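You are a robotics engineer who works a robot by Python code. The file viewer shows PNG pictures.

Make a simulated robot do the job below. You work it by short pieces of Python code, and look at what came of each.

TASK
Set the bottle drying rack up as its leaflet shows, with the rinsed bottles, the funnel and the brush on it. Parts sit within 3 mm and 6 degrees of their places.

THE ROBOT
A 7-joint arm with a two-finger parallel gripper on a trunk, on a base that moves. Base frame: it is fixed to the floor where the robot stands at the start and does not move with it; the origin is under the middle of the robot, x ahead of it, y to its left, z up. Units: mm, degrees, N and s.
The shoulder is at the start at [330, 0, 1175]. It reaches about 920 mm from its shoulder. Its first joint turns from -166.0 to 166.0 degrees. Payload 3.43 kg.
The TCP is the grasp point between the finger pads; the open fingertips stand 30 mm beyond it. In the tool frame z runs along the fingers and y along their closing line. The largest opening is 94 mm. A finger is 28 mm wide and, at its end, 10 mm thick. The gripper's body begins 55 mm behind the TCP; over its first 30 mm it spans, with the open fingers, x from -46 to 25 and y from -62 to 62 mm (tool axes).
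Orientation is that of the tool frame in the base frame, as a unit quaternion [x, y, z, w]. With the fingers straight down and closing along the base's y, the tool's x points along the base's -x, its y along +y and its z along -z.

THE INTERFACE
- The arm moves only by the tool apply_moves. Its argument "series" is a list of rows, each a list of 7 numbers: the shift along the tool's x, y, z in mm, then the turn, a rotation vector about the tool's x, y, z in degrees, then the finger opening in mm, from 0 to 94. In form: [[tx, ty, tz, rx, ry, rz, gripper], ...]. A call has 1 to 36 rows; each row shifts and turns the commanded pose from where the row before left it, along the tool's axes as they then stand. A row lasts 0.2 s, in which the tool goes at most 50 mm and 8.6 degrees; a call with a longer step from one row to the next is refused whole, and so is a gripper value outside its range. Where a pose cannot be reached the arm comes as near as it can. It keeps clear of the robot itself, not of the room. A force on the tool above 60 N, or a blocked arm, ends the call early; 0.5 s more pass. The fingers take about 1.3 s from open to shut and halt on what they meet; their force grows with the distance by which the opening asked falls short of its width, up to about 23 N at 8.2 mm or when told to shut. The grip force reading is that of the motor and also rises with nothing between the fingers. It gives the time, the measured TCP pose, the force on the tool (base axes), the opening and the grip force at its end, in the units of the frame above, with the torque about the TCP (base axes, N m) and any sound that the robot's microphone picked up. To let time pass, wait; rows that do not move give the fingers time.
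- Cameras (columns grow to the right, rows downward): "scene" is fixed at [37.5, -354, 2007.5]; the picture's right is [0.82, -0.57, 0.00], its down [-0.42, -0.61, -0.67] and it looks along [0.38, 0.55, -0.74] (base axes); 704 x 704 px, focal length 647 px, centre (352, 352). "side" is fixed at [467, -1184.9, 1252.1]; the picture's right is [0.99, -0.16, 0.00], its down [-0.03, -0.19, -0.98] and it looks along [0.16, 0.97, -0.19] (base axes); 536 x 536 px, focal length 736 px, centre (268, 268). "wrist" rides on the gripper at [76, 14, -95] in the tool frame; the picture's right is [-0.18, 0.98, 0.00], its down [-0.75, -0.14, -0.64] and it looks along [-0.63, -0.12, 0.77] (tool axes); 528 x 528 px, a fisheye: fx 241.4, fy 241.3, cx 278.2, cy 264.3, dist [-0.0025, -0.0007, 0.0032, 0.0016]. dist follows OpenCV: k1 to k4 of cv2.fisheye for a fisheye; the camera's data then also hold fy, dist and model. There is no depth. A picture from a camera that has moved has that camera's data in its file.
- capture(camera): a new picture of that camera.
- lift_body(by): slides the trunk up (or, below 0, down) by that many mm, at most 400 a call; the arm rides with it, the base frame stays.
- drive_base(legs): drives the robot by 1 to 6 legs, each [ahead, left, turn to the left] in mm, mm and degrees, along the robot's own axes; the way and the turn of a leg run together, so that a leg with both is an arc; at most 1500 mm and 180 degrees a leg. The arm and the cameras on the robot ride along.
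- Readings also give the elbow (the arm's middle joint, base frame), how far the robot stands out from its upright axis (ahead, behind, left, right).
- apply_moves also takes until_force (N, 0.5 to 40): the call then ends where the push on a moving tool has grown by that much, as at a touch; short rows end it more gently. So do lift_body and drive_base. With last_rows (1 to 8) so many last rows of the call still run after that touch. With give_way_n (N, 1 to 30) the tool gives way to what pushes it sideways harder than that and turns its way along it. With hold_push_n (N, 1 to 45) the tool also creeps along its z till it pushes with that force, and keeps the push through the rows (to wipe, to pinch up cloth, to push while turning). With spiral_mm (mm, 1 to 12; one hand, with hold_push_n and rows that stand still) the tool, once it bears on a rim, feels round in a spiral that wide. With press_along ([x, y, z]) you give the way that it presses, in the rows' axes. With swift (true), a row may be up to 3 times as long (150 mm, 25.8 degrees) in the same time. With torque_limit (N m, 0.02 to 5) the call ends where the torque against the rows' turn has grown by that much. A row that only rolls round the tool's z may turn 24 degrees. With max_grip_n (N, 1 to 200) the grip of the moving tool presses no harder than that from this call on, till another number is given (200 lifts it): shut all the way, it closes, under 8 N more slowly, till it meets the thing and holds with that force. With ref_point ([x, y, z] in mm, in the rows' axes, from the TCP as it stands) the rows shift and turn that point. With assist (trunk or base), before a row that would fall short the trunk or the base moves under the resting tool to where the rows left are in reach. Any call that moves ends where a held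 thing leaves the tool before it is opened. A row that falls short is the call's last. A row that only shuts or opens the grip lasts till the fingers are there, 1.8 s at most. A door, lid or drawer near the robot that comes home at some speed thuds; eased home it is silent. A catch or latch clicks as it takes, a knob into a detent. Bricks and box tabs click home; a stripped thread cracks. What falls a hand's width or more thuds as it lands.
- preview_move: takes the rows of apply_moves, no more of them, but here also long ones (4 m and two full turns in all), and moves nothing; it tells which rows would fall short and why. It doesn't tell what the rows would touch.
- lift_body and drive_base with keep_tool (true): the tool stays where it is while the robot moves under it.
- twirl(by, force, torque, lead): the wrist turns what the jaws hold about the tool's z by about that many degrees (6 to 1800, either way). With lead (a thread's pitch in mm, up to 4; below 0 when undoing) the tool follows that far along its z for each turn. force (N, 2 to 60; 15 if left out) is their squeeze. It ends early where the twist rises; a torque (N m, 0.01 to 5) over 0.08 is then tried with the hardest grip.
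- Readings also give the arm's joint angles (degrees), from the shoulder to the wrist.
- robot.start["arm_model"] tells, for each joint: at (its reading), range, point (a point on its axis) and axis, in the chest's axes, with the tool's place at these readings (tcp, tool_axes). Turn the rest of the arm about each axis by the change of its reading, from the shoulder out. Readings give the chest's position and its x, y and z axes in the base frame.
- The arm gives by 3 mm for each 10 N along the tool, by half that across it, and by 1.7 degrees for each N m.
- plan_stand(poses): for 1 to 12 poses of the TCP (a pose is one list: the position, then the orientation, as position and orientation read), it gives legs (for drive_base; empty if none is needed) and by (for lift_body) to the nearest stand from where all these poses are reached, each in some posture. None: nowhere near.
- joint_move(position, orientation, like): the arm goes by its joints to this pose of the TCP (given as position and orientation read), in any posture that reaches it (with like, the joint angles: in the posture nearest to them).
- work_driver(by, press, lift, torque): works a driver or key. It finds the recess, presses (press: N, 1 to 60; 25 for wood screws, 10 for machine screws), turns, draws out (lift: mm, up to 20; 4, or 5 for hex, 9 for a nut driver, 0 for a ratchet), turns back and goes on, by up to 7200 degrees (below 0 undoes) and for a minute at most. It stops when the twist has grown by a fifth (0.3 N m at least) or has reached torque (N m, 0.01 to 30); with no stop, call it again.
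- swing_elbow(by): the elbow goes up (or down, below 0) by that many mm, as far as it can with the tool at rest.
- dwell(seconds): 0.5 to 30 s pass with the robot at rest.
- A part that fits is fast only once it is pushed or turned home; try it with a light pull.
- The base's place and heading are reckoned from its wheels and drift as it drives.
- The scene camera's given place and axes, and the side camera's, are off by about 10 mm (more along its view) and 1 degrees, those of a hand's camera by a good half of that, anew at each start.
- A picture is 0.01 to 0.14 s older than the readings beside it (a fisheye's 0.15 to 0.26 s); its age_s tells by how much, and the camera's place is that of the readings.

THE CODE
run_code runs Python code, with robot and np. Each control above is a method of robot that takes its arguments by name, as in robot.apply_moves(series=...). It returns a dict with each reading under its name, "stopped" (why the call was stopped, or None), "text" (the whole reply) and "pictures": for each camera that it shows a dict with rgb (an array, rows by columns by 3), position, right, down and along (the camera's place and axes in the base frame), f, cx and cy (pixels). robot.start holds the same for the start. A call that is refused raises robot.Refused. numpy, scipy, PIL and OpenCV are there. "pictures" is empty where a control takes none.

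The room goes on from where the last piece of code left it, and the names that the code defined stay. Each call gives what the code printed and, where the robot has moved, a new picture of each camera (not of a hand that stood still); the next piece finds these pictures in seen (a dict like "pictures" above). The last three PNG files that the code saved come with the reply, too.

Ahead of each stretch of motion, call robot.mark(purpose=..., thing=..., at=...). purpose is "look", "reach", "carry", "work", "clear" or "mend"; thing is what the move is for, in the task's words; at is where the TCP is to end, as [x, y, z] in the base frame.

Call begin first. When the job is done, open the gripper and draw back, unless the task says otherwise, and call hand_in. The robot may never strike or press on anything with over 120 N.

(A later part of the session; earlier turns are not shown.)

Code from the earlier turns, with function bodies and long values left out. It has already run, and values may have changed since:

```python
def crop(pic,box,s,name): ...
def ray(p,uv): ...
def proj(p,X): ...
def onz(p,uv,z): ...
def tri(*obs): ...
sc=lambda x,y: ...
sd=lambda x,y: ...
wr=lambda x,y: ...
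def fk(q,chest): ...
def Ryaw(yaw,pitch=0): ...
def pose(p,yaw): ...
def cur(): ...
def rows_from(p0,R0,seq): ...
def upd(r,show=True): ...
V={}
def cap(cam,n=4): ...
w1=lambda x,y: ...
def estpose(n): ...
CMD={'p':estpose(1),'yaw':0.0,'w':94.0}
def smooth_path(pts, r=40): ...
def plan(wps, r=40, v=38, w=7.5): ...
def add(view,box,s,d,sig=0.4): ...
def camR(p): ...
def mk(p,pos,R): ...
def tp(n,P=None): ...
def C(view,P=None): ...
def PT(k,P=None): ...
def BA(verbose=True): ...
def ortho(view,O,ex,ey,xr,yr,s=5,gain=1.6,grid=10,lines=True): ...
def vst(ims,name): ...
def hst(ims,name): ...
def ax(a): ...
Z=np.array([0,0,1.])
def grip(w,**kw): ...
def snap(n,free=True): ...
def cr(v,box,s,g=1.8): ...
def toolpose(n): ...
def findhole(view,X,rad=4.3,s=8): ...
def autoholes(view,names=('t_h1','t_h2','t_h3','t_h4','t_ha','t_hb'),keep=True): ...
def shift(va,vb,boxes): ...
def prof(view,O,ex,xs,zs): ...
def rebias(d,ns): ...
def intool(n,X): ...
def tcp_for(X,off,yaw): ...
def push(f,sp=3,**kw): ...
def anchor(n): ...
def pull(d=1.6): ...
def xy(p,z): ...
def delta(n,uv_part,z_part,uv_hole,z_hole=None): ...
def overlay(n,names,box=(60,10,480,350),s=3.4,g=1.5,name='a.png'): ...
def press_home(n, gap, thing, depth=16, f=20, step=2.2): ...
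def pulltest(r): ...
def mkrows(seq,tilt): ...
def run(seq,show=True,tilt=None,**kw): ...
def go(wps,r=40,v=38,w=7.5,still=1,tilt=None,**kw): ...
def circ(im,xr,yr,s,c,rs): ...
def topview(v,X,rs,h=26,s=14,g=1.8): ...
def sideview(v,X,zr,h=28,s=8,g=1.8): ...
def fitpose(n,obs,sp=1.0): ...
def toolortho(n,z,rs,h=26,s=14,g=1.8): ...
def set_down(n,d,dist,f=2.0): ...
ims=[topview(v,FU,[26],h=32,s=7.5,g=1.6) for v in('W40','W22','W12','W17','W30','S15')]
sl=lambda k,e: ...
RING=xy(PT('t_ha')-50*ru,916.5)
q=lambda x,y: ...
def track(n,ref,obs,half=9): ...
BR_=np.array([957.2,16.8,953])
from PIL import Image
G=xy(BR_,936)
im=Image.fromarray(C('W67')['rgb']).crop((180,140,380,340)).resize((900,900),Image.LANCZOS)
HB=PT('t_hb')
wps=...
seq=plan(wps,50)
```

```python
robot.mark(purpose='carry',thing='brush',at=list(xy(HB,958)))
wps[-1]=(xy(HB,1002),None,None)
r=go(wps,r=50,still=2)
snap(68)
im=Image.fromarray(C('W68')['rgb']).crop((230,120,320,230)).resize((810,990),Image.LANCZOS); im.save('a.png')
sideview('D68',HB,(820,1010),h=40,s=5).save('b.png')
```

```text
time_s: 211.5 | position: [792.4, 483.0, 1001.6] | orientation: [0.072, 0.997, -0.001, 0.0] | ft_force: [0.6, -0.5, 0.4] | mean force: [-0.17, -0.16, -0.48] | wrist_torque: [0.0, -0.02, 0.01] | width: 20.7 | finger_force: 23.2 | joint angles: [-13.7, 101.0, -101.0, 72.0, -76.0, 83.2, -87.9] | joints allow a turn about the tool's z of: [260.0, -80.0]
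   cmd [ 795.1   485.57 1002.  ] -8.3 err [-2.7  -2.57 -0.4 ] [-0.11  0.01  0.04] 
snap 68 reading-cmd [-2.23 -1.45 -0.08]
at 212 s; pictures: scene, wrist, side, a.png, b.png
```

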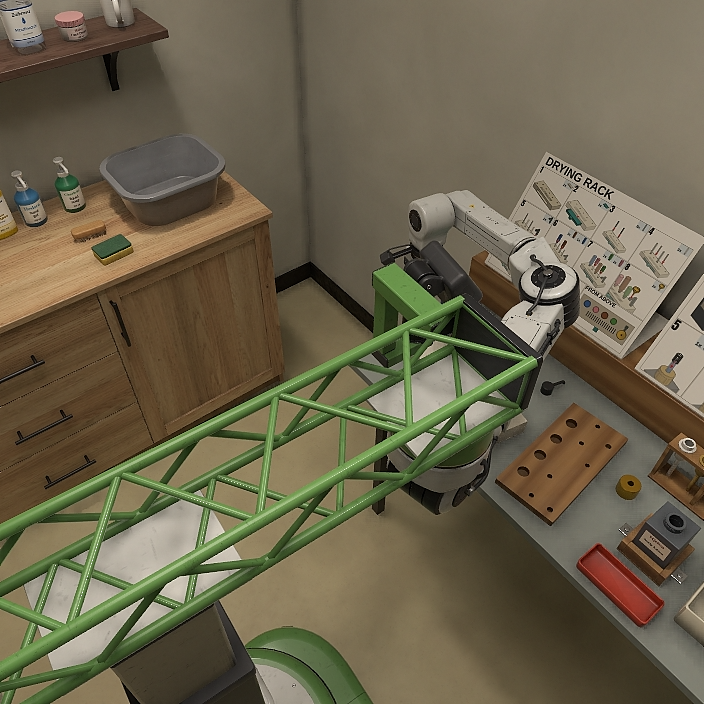

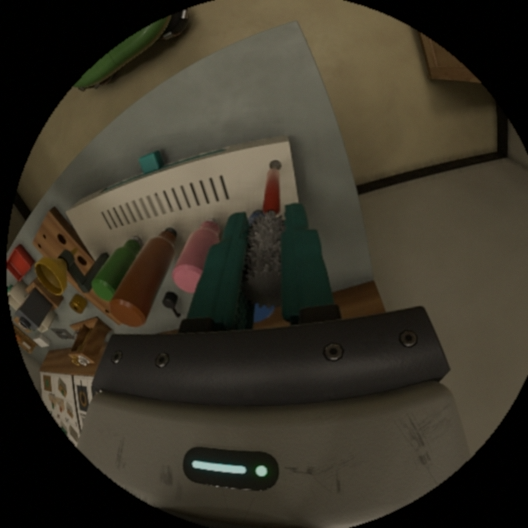

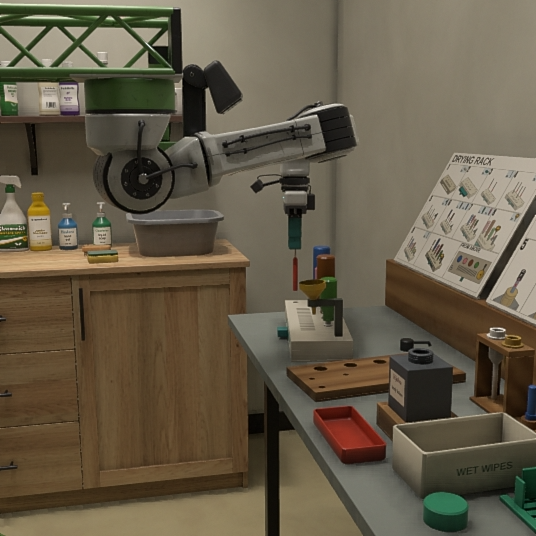

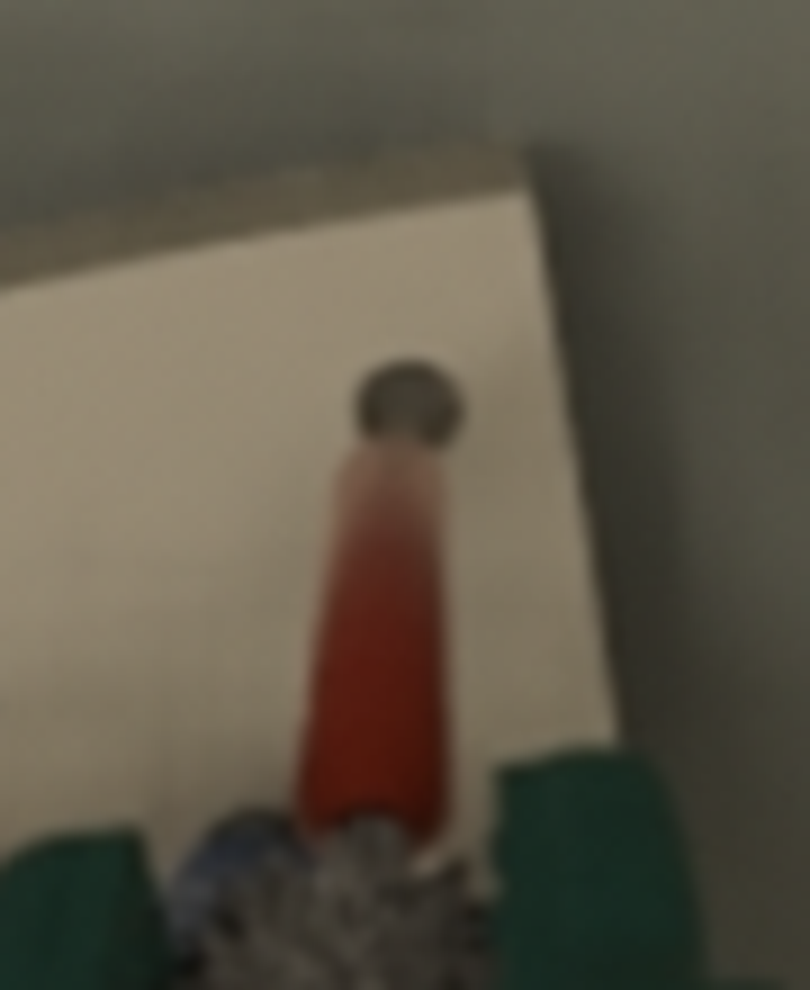

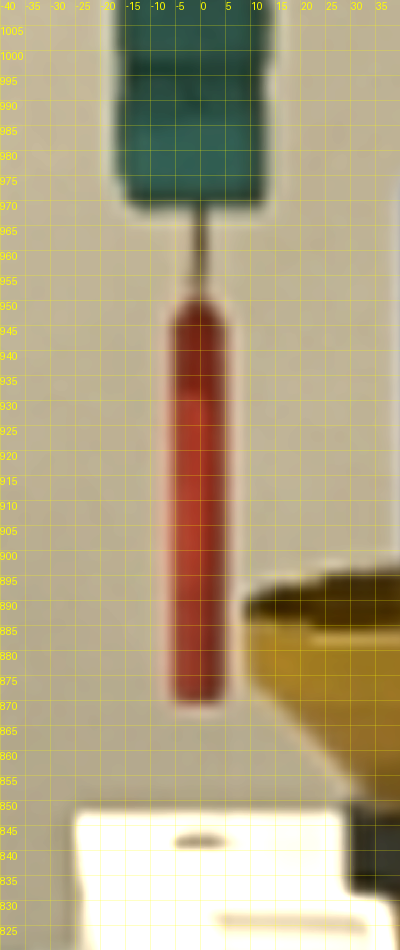

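```python
a=topview('W68',HB,[6.4],h=16,s=22,g=1.8)
b=topview('W68',xy(HB,869.5),[6],h=16,s=22,g=1.8)
c_=sideview('W68',HB,(830,960),h=16,s=7,g=1.8)
hst([a,b],'a.png'); c_.save('b.png')
# side camera: centroid of handle and of hole
import cv2
def prof(v,X,z0,z1,h=12):
    c=C(v); d=np.array(X)-c['position']; d[2]=0; d/=np.linalg.norm(d); e=np.array([d[1],-d[0],0])
    s=np.arange(-h,h+.01,.1); out=[]
    for z in np.arange(z0,z1+.01,1):
        uv=np.array([proj(c,xy(X,z)+e*k) for k in s],np.float32)
        out.append(cv2.remap(c['rgb'].astype(np.float32),uv[None,:,0]-.5,uv[None,:,1]-.5,cv2.INTER_CUBIC)[0])
    return s,np.mean(out,0),e
def edges(s,g):
    i=np.argmin(g); l=g[:15].mean(); r_=g[-15:].mean(); m=g[i]
    dg=np.gradient(g); il=np.argmin(dg); ir=np.argmax(dg); return s[il],s[ir],(s[il]+s[ir])/2
for z0,z1 in ((841,843),(872,878),(900,915),(915,928),(932,944)):
    s,p,e=prof('D68',HB,z0,z1,8.0); print('D',z0,z1,edges(s,p[:,1]),e)
for z0,z1 in ((841,844),(872,882),(882,895),(900,915),(915,928),(928,938)):
    s,p,e=prof('W68',HB,z0,z1,11); print('W',z0,z1,edges(s,p[:,1]),e)
```

```text
D 841 843 (np.float64(-5.10000000000001), np.float64(4.899999999999954), np.float64(-0.10000000000002807)) [ 0.98 -0.19  0.  ]
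D 872 878 (np.float64(-5.500000000000009), np.float64(4.999999999999954), np.float64(-0.25000000000002753)) [ 0.98 -0.19  0.  ]
D 900 915 (np.float64(-5.500000000000009), np.float64(4.899999999999954), np.float64(-0.30000000000002736)) [ 0.98 -0.19  0.  ]
D 915 928 (np.float64(-5.500000000000009), np.float64(4.899999999999954), np.float64(-0.30000000000002736)) [ 0.98 -0.19  0.  ]
D 932 944 (np.float64(-5.20000000000001), np.float64(4.7999999999999545), np.float64(-0.2000000000000277)) [ 0.98 -0.19  0.  ]
W 841 844 (np.float64(-6.800000000000015), np.float64(5.899999999999942), np.float64(-0.4500000000000366)) [-0.37 -0.93  0.  ]
W 872 882 (np.float64(-4.600000000000023), np.float64(6.5999999999999375), np.float64(0.9999999999999574)) [-0.37 -0.93  0.  ]
W 882 895 (np.float64(-4.600000000000023), np.float64(5.99999999999994), np.float64(0.6999999999999584)) [-0.37 -0.93  0.  ]
W 900 915 (np.float64(-4.600000000000023), np.float64(6.499999999999936), np.float64(0.9499999999999567)) [-0.37 -0.93  0.  ]
W 915 928 (np.float64(-4.600000000000023), np.float64(6.799999999999937), np.float64(1.099999999999957)) [-0.37 -0.93  0.  ]
W 928 938 (np.float64(-5.30000000000002), np.float64(6.799999999999937), np.float64(0.7499999999999583)) [-0.37 -0.93  0.  ]
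at 212 s; pictures: a.png, b.png
```

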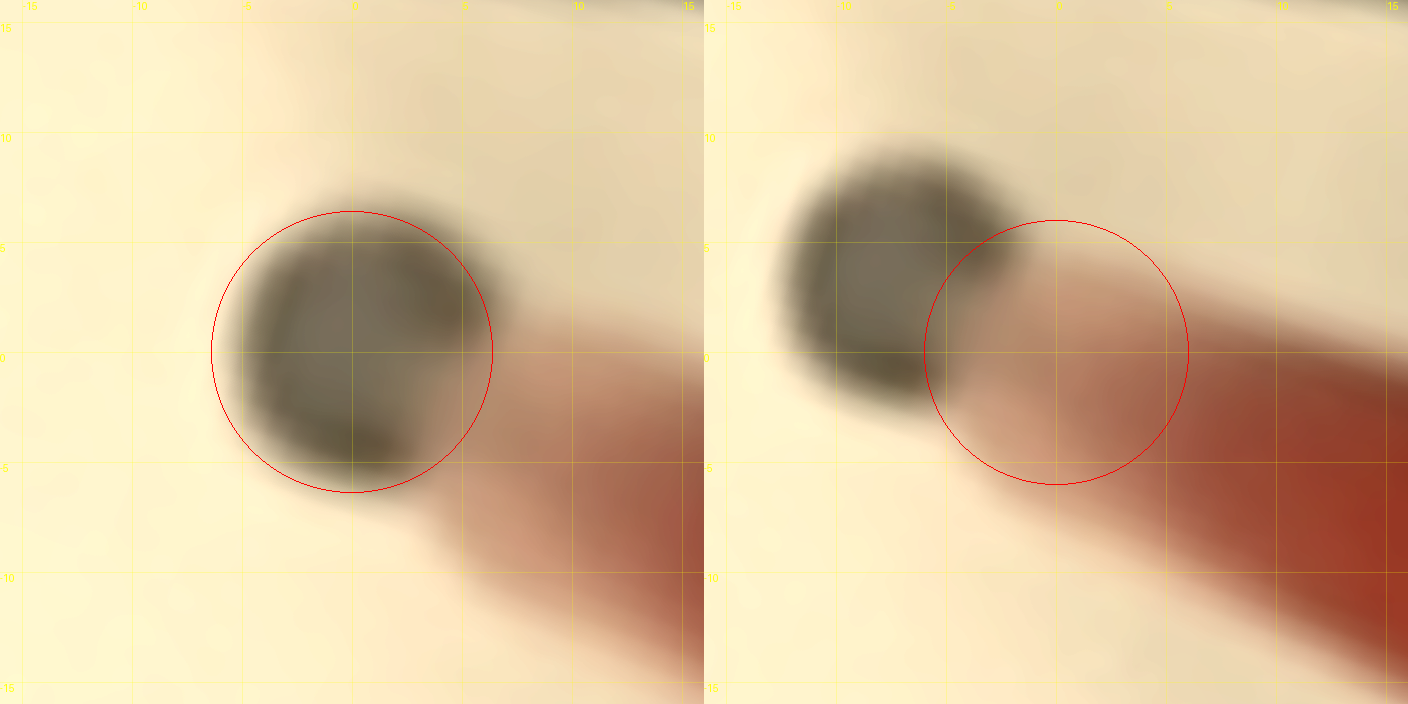

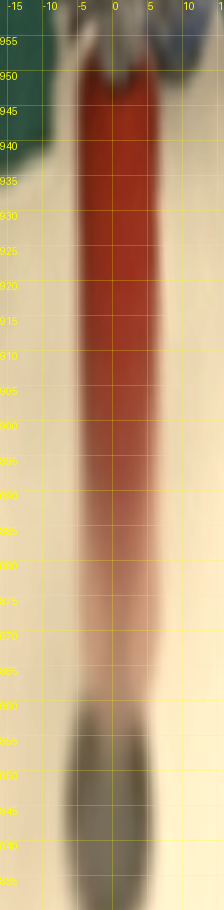

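```python
p0=CMD['p']+[0.6,1.4,0]; z0=cur()[0][2]
ks=list(np.arange(4,24.1,4))+list(np.arange(26,68,2.))
r=run([(p0-[0,0,k],CMD['yaw'],0) for k in ks],until_force=3)
snap(69,False); z=(estpose(69)[2]+cur()[0][2])/2
if r['stopped']: CMD['p']=xy(p0,z)
print('went down',z0-z)
im=Image.fromarray(C('W69')['rgb']).crop((230,120,320,230)).resize((810,990),Image.LANCZOS); im.save('a.png')
sideview('D69',HB,(820,1010),h=40,s=5).save('b.png')
```

```text
time_s: 215.8 | position: [794.7, 486.5, 957.1] | orientation: [0.072, 0.997, -0.002, -0.001] | ft_force: [-0.5, -0.4, 1.6] | wrist_torque: [-0.07, 0.03, 0.02] | width: 20.7 | finger_force: 22.7 | joint angles: [-14.6, 97.2, -103.3, 71.2, -78.7, 80.0, -87.8] | joints allow a turn about the tool's z of: [260.0, -80.0] | stopped in row 19: the force on the tool changed by as much as was asked; the commanded pose now lies on the row's line, as far along as the tool got
   cmd [795.7  486.97 936.  ] -8.3 err [-1.   -0.47 21.1 ] [-0.22  0.13  0.04] stopped in row 19: the force on the tool changed by as much as was asked; the commanded pose now lies on the row's line, as far along as the tool got
snap 69 reading-cmd [-2.13  0.26 20.47]
went down 44.817418569692904
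at 216 s; pictures: scene, wrist, side, a.png, b.png
```

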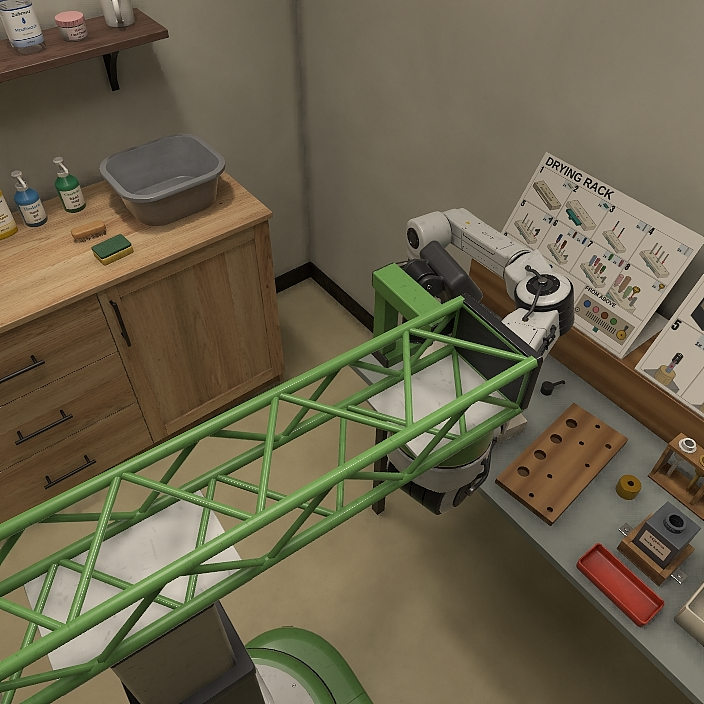

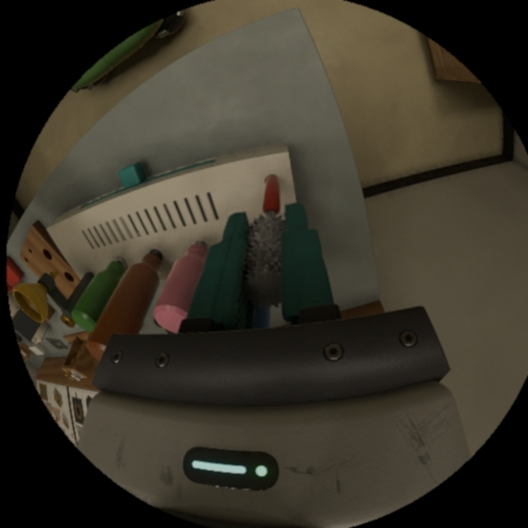

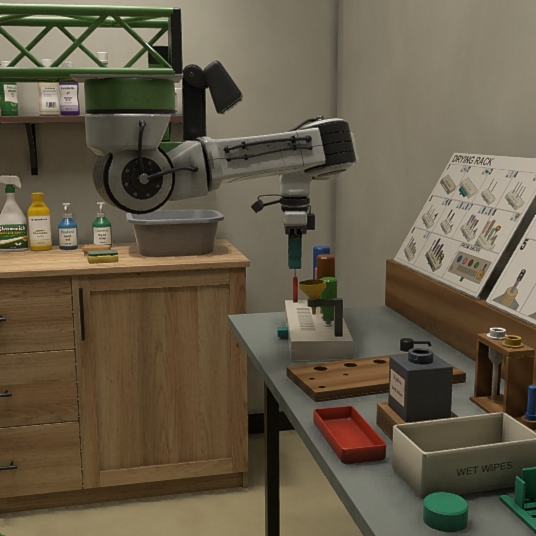

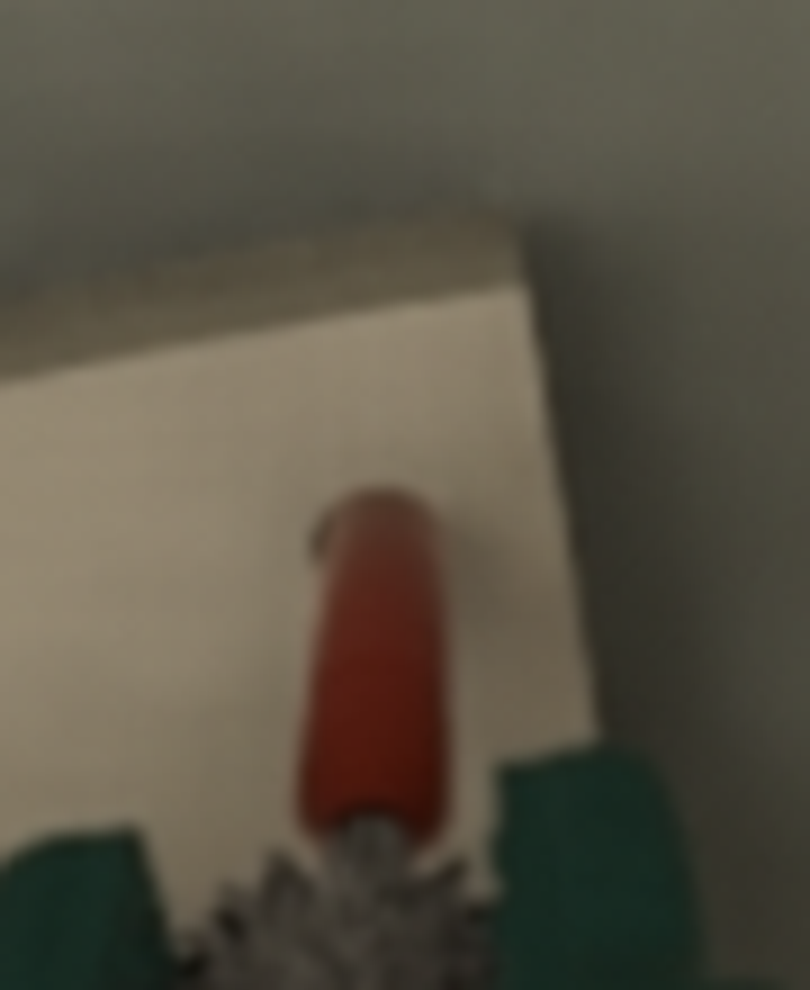

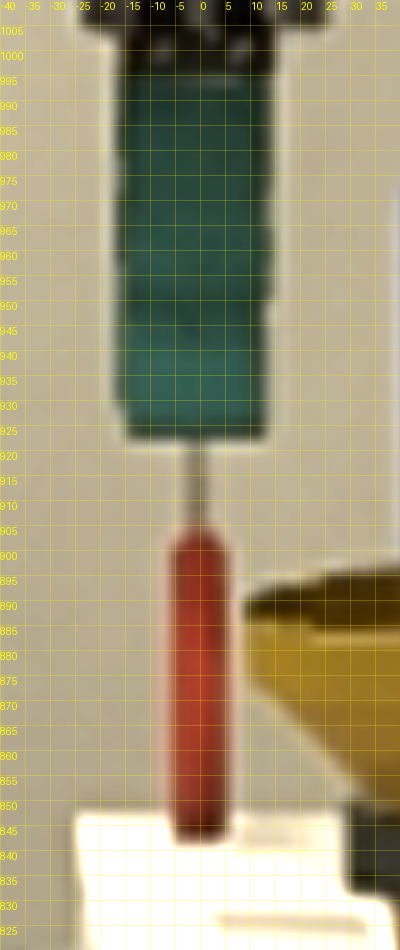

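```python
p0=CMD['p']+[0.1,-0.5,0]; z0=CMD['p'][2]
robot.mark(purpose='work',thing='brush',at=list(p0-[0,0,3]))
r=run([(p0-[0,0,k],CMD['yaw'],0) for k in np.arange(1.2,20,1.2)],until_force=12)
snap(70,False); z=(estpose(70)[2]+cur()[0][2])/2
if r['stopped']: CMD['p']=xy(p0,z)
print('went down',z0-z); print(r['text'])
hst([sideview('D69',HB,(830,940),h=20,s=8),sideview('D70',HB,(830,940),h=20,s=8)],'b.png')
hst([Image.fromarray(C(k)['rgb']).crop((230,130,320,320)).resize((450,950),Image.LANCZOS) for k in ('W69','W70')],'a.png')
```

```text
time_s: 217.9 | position: [795.1, 486.1, 957.1] | orientation: [0.072, 0.997, -0.001, 0.0] | ft_force: [-0.3, 0.8, 1.4] | wrist_torque: [0.03, 0.02, -0.02] | width: 20.7 | finger_force: 22.6 | joint angles: [-14.4, 97.2, -103.3, 71.5, -78.8, 79.8, -87.7] | joints allow a turn about the tool's z of: [260.0, -80.0] | stopped in row 8: the force on the tool changed by as much as was asked; the commanded pose now lies on the row's line, as far along as the tool got
   cmd [795.8  486.47 937.58] -8.3 err [-0.7  -0.37 19.52] [-0.11  0.01  0.04] stopped in row 8: the force on the tool changed by as much as was asked; the commanded pose now lies on the row's line, as far along as the tool got
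snap 70 reading-cmd [-0.68  0.4  18.89]
went down -0.002338615249641407
time_s: 217.9
position: [795.1, 486.1, 957.1]
orientation: [0.072, 0.997, -0.001, 0.0]
ft_force: [-0.3, 0.8, 1.4]
wrist_torque: [0.03, 0.02, -0.02]
width: 20.7
finger_force: 22.6
joint angles: [-14.4, 97.2, -103.3, 71.5, -78.8, 79.8, -87.7]
elbow: [789.3, 157.9, 1211.4]
joints allow a turn about the tool's z of: [260.0, -80.0]
trunk travel left (down, up): [-369.0, 241.0]
robot x, y, heading: [111.8, 30.0, 0.1]
stands out: [790.0, 450.0, 505.0, 323.0]
chest position: [440.2, 32.1, 1173.1]
chest axes: [[1.0, 0.0016, -0.0002], [-0.0016, 1.0, -0.0001], [0.0002, 0.0001, 1.0]]
stopped in row 8: the force on the tool changed by as much as was asked; the commanded pose now lies on the row's line, as far along as the tool got
at 218 s; pictures: scene, wrist, side, b.png, a.png
```

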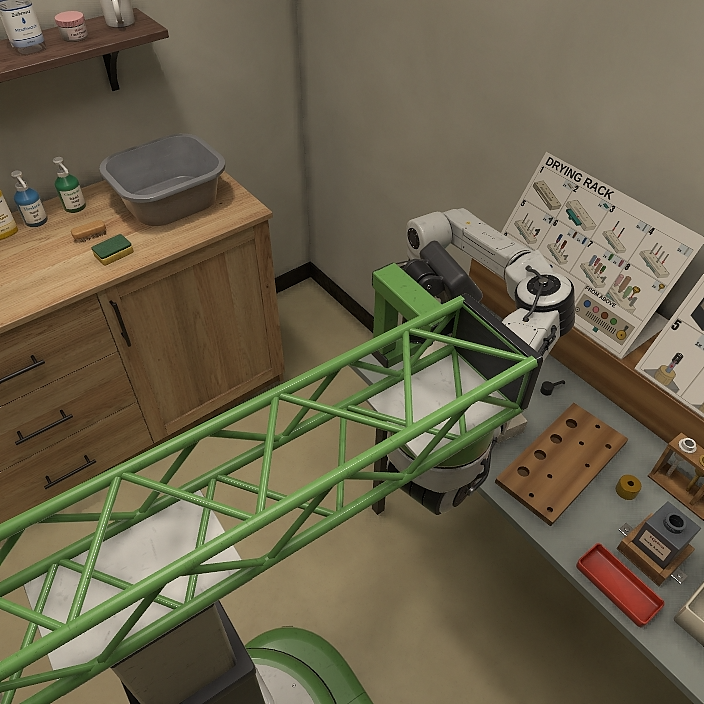

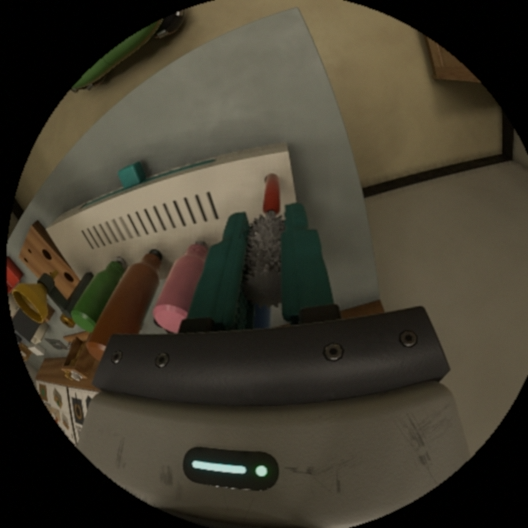

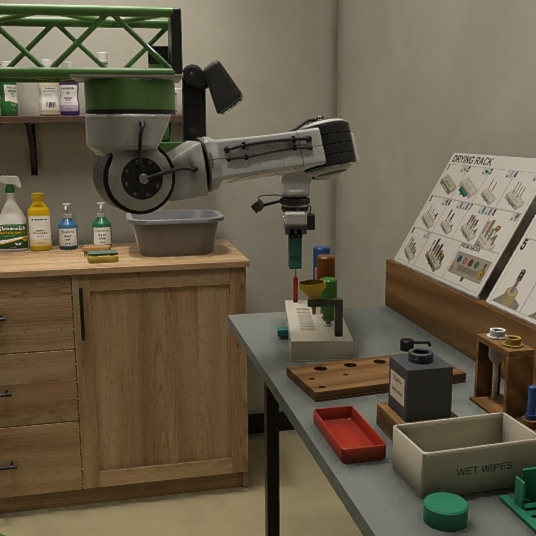

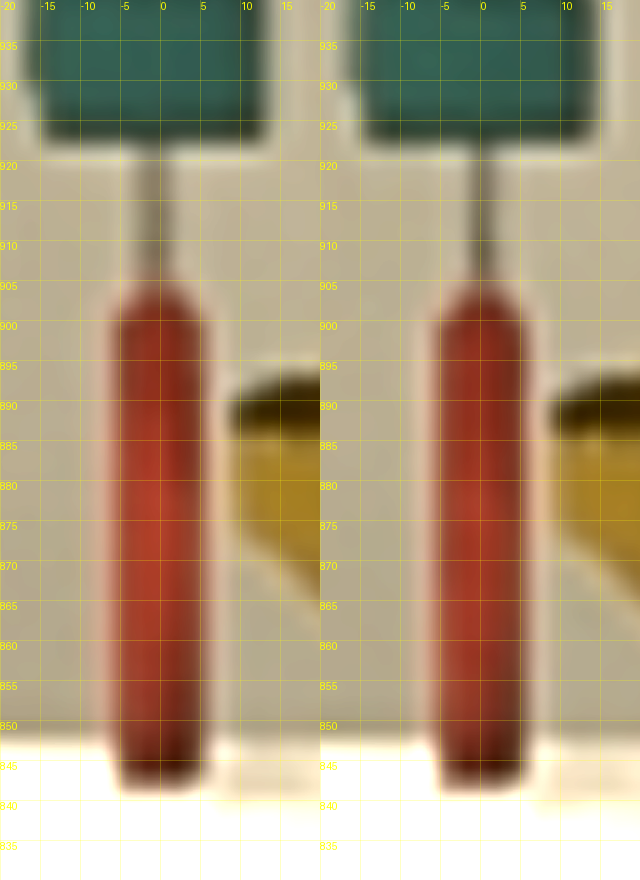

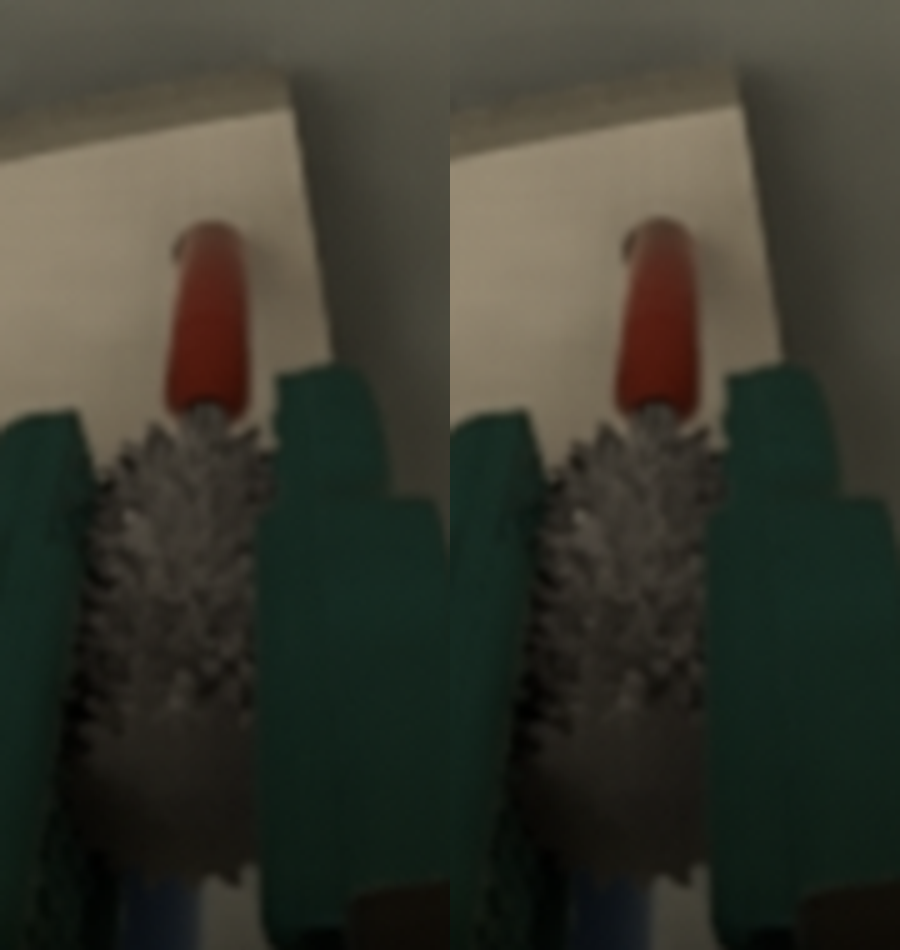

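```python
L=[]
for k in V:
    if not k.startswith('W'): continue
    try:
        c=C(k); uv=proj(c,HB); d=HB-c['position']; 
        if 0<uv[0]<528 and 0<uv[1]<330: L.append((np.linalg.norm(d),k,np.round(uv),round(np.linalg.norm(d[:2])/-d[2],3)))
    except Exception as e: pass
L.sort(key=lambda t:t[0]); 
for l in L[:14]: print(l)
ims=[]
for _,k,uv,t in L[:14]:
    if k in('W69','W70'): continue
    d=HB-C(k)['position']; d[2]=0; d/=np.linalg.norm(d)
    ims.append(ortho(k,HB,d,np.cross(Z,d),(-10,10),(-10,10),16,2.2,grid=5))
hst(ims[:4],'a.png'); hst(ims[4:8],'b.png')
Image.fromarray(C('S66')['rgb']).crop((480,225,660,360)).resize((1260,945),Image.LANCZOS).save('c.png')
```

```text
Traceback (most recent call last):
  File "code72", line 2, in <module>
    for k in V:
             ^
RuntimeError: dictionary changed size during iteration
at 218 s; pictures: none, as the robot has not moved
```

```python
L=[]
for k in list(V):
    if not k.startswith('W'): continue
    try:
        c=C(k); uv=proj(c,HB); d=HB-c['position']; 
        if 0<uv[0]<528 and 0<uv[1]<330: L.append((np.linalg.norm(d),k,np.round(uv),round(np.linalg.norm(d[:2])/-d[2],3)))
    except Exception as e: pass
L.sort(key=lambda t:t[0]); 
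for l in L[:14]: print(l)
ims=[]
for _,k,uv,t in L[:14]:
    if k in('W69','W70'): continue
    d=HB-C(k)['position']; d[2]=0; d/=np.linalg.norm(d)
    ims.append(ortho(k,HB,d,np.cross(Z,d),(-10,10),(-10,10),16,2.2,grid=5))
hst(ims[:4],'a.png'); hst(ims[4:8],'b.png')
Image.fromarray(C('S66')['rgb']).crop((480,225,660,360)).resize((1260,945),Image.LANCZOS).save('c.png')
```

```text
Traceback (most recent call last):
  File "code73", line 3, in <module>
    if not k.startswith('W'): continue
           ^^^^^^^^^^^^
AttributeError: 'tuple' object has no attribute 'startswith'
at 218 s; pictures: none, as the robot has not moved
```

```python
L=[]
for k in list(V):
    if not (isinstance(k,str) and k.startswith('W')): continue
    try:
        c=C(k); uv=proj(c,HB); d=HB-c['position']; 
        if 0<uv[0]<528 and 0<uv[1]<330: L.append((np.linalg.norm(d),k,np.round(uv),round(np.linalg.norm(d[:2])/-d[2],3)))
    except Exception as e: pass
L.sort(key=lambda t:t[0]); 
for l in L[:14]: print(l)
ims=[]
for _,k,uv,t in L[:14]:
    if k in('W69','W70'): continue
    d=HB-C(k)['position']; d[2]=0; d/=np.linalg.norm(d)
    ims.append(ortho(k,HB,d,np.cross(Z,d),(-10,10),(-10,10),16,2.2,grid=5))
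hst(ims[:4],'a.png'); hst(ims[4:8],'b.png')
Image.fromarray(C('S66')['rgb']).crop((480,225,660,360)).resize((1260,945),Image.LANCZOS).save('c.png')
```

```text
(np.float64(179.38470706418406), 'W3', array([461.,  21.]), np.float64(0.911))
(np.float64(188.81741578016508), 'W6', array([435.,  30.]), np.float64(0.75))
(np.float64(189.5694039332096), 'W25', array([167., 101.]), np.float64(0.455))
(np.float64(194.72737093493114), 'W10', array([496., 280.]), np.float64(2.052))
(np.float64(198.09547384669855), 'W51', array([172.,  99.]), np.float64(0.429))
(np.float64(198.42376260224043), 'W50', array([174.,  98.]), np.float64(0.422))
(np.float64(210.2075750983812), 'W9', array([483., 304.]), np.float64(2.289))
(np.float64(211.65607908378092), 'W49', array([179.,  99.]), np.float64(0.397))
(np.float64(214.82871327778219), 'W38', array([295., 105.]), np.float64(0.078))
(np.float64(215.0949756497951), 'W39', array([295., 106.]), np.float64(0.076))
(np.float64(216.71417935009435), 'W70', array([272., 179.]), np.float64(0.369))
(np.float64(217.28893685727678), 'W69', array([272., 180.]), np.float64(0.376))
(np.float64(217.93065598632356), 'W16', array([201., 162.]), np.float64(0.436))
(np.float64(227.85960091452378), 'W21', array([164.,  33.]), np.float64(0.524))
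at 218 s; pictures: a.png, b.png, c.png
```

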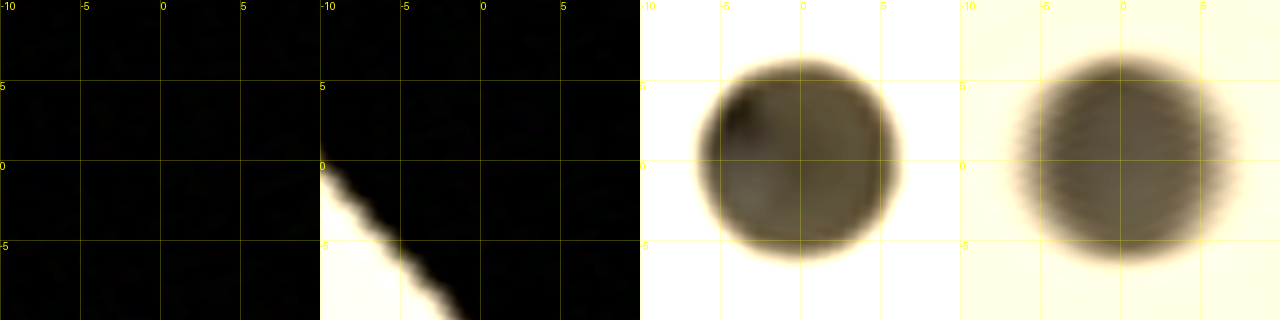

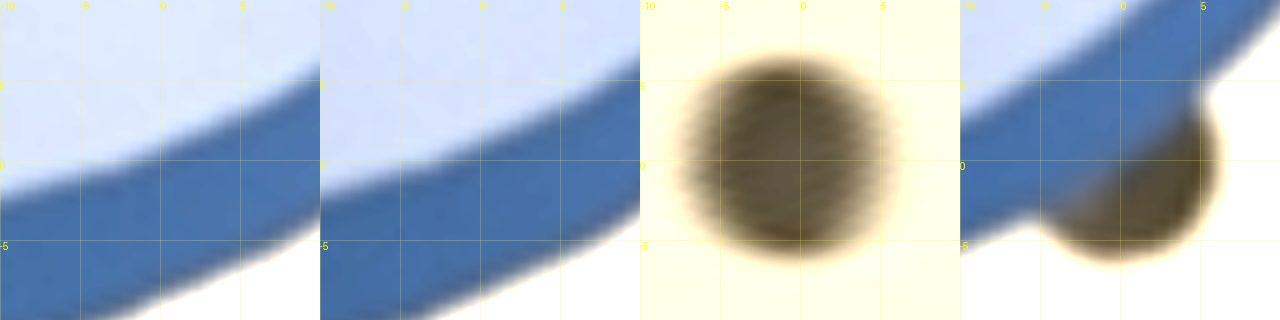

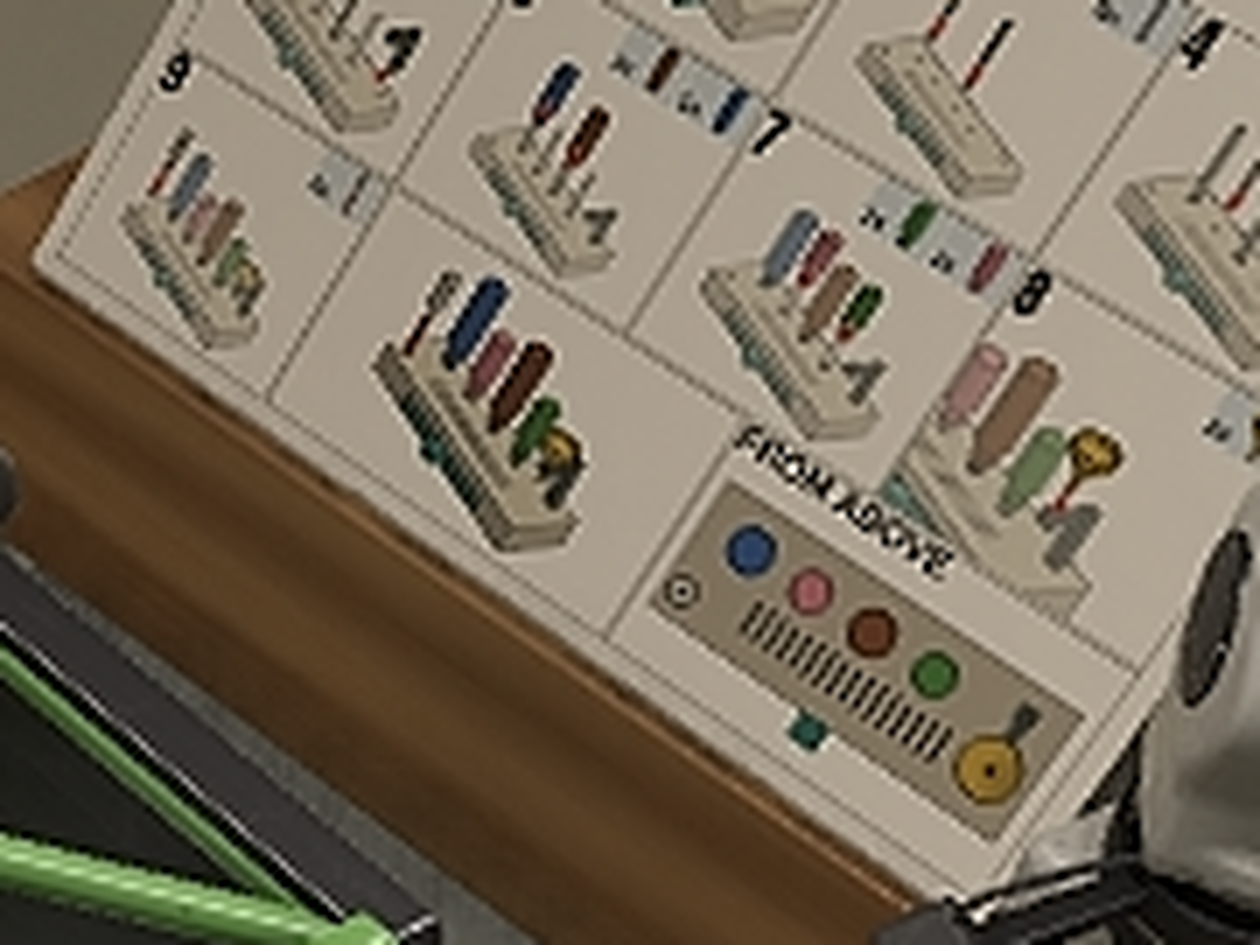

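```python
p=CMD['p'].copy(); end=xy(p,1085)
robot.mark(purpose='clear',thing='brush',at=list(end))
grip(44)
go([(end,None,None)])
snap(71)
sideview('D71',HB,(790,1010),h=110,s=5,g=1.3).save('b.png')
Image.fromarray(C('W71')['rgb']).crop((60,90,330,300)).resize((1350,1050),Image.LANCZOS).save('a.png')
```

```text
time_s: 218.8 | position: [794.8, 486.1, 956.1] | orientation: [0.072, 0.997, -0.001, 0.0] | ft_force: [-0.1, -0.1, 0.1] | mean force: [0.05, 0.15, 0.69] | wrist_torque: [0.0, -0.01, 0.0] | width: 43.5 | finger_force: 0.1 | joint angles: [-14.3, 97.2, -103.3, 71.6, -78.8, 79.8, -87.7] | joints allow a turn about the tool's z of: [260.0, -80.0]
   cmd [795.8  486.47 956.78] -8.3 err [-1.   -0.37 -0.68] [-0.11  0.01  0.04] 
time_s: 220.5 | position: [794.6, 485.9, 1085.3] | orientation: [0.072, 0.997, 0.0, 0.0] | ft_force: [-0.3, 0.5, 0.3] | wrist_torque: [0.0, 0.02, 0.04] | width: 43.5 | finger_force: 0.2 | joint angles: [-14.2, 106.8, -96.8, 68.4, -71.8, 90.0, -90.1] | joints allow a turn about the tool's z of: [210.0, -80.0]
   cmd [ 795.8   486.47 1085.  ] -8.3 err [-1.2  -0.57  0.3 ] [0.   0.   0.04] 
snap 71 reading-cmd [-1.23 -0.2  -0.35]
at 220 s; pictures: scene, wrist, side, b.png, a.png
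```

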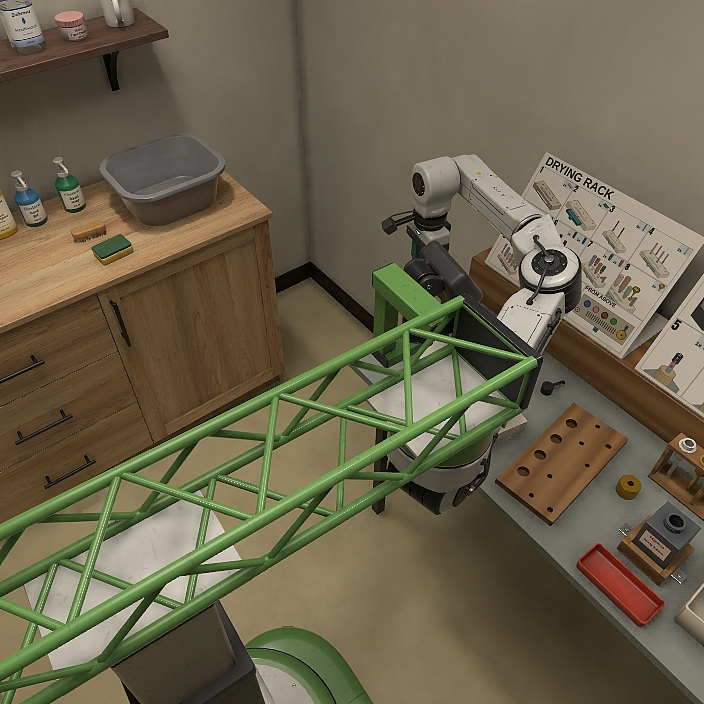

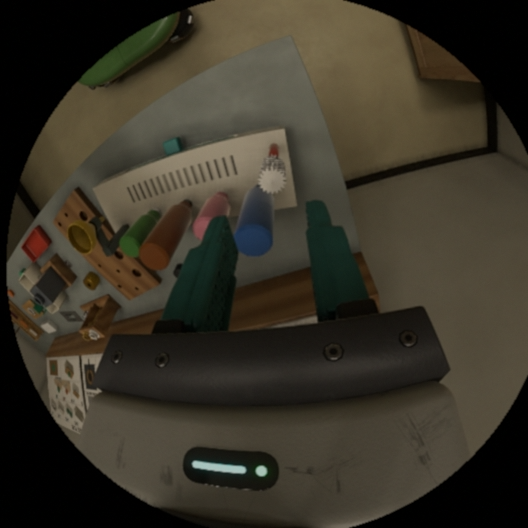

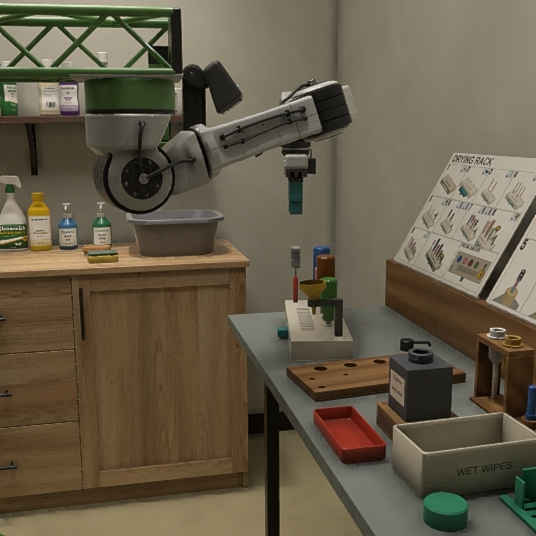

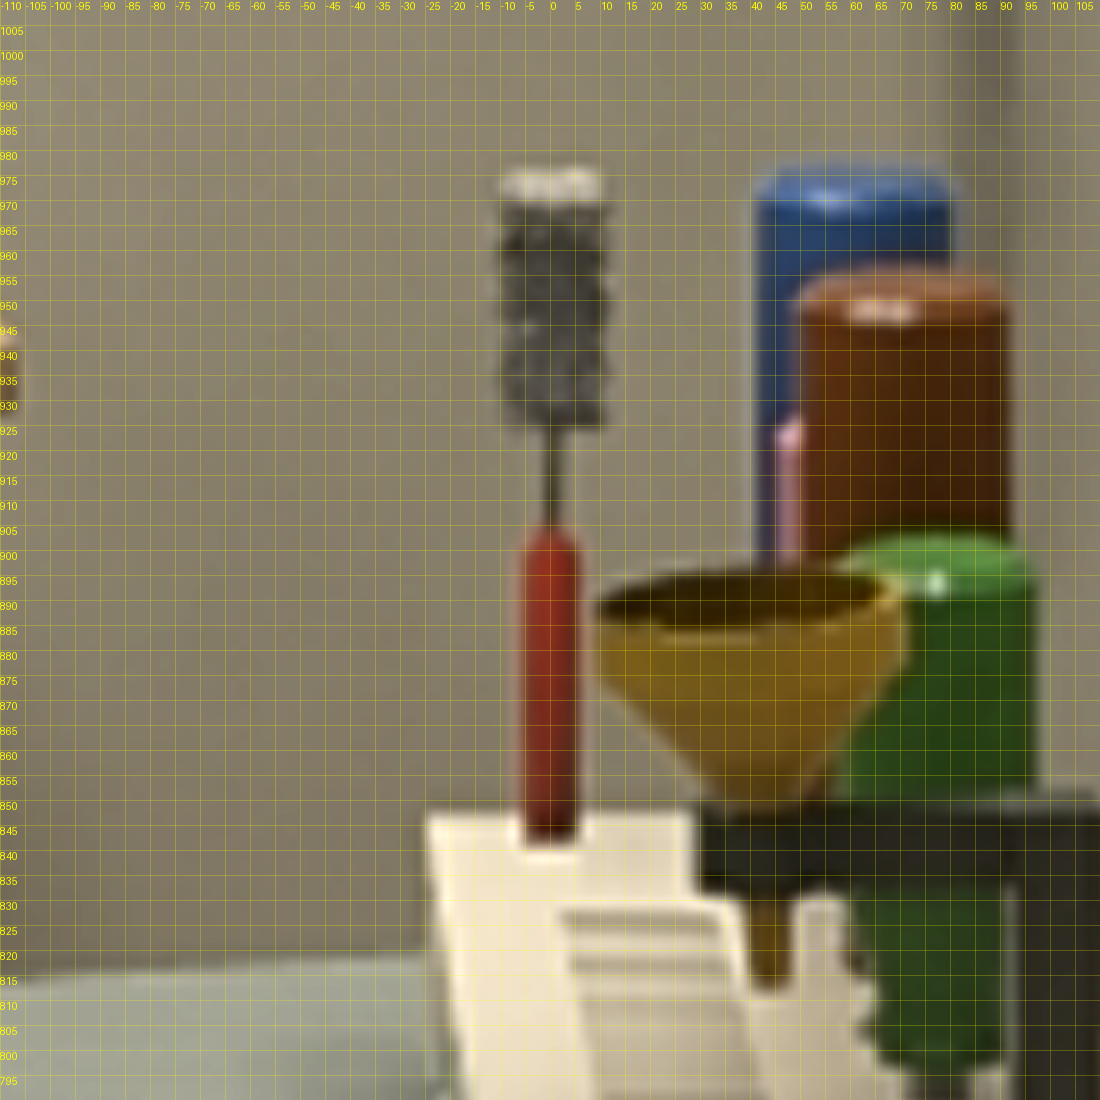

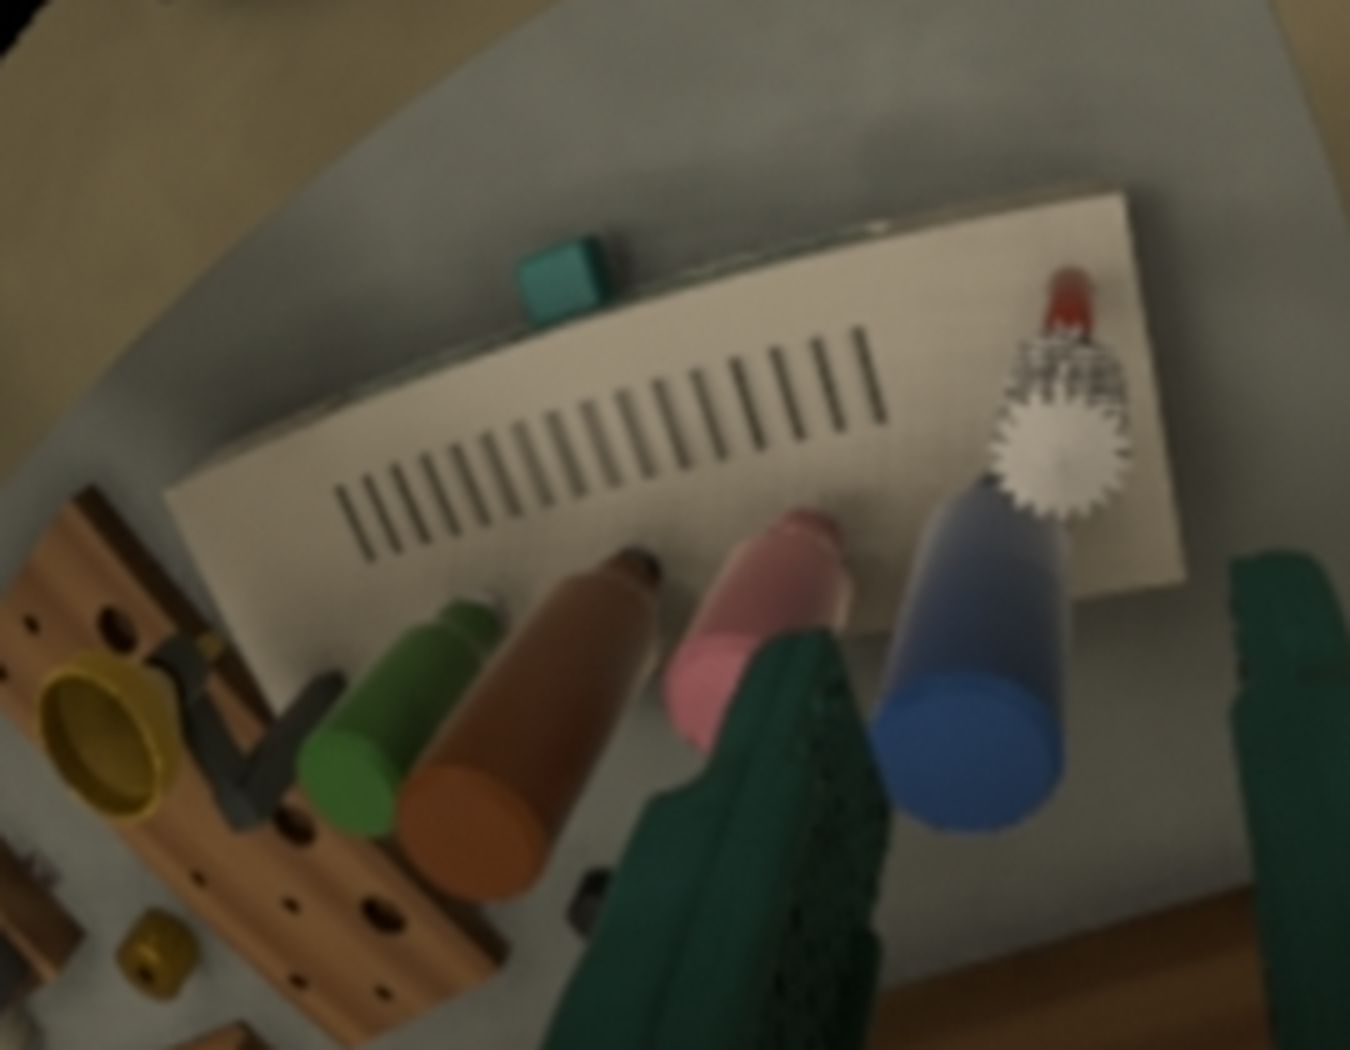

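```python
st=robot.start['pictures']
def cp(a,box,s): 
    im=Image.fromarray(a).crop(box); return im.resize((im.width*s,im.height*s),Image.LANCZOS)
vst([hst([cp(st['side']['rgb'],(226,230,536,536),2),cp(C('D71')['rgb'],(226,230,536,536),2)],'t1.png') or Image.open('t1.png'),
     hst([cp(st['scene']['rgb'],(394,340,704,704),2),cp(C('S71')['rgb'],(394,340,704,704),2)],'t2.png') or Image.open('t2.png')],'a.png')
hst([sideview('D66',RING,(870,980),h=45,s=7,g=1.5),sideview('D71',RING,(870,980),h=45,s=7,g=1.5)],'b.png')
hst([topview('W71',xy(HB,974),[11.5],h=26,s=7),topview('W71',xy(PT('t_h1'),976),[20],h=26,s=7),topview('W71',xy(PT('t_h3'),976),[20],h=26,s=7),sideview('W71',RING,(860,990),h=40,s=4)],'c.png')
```

```text
at 220 s; pictures: a.png, b.png, c.png
```

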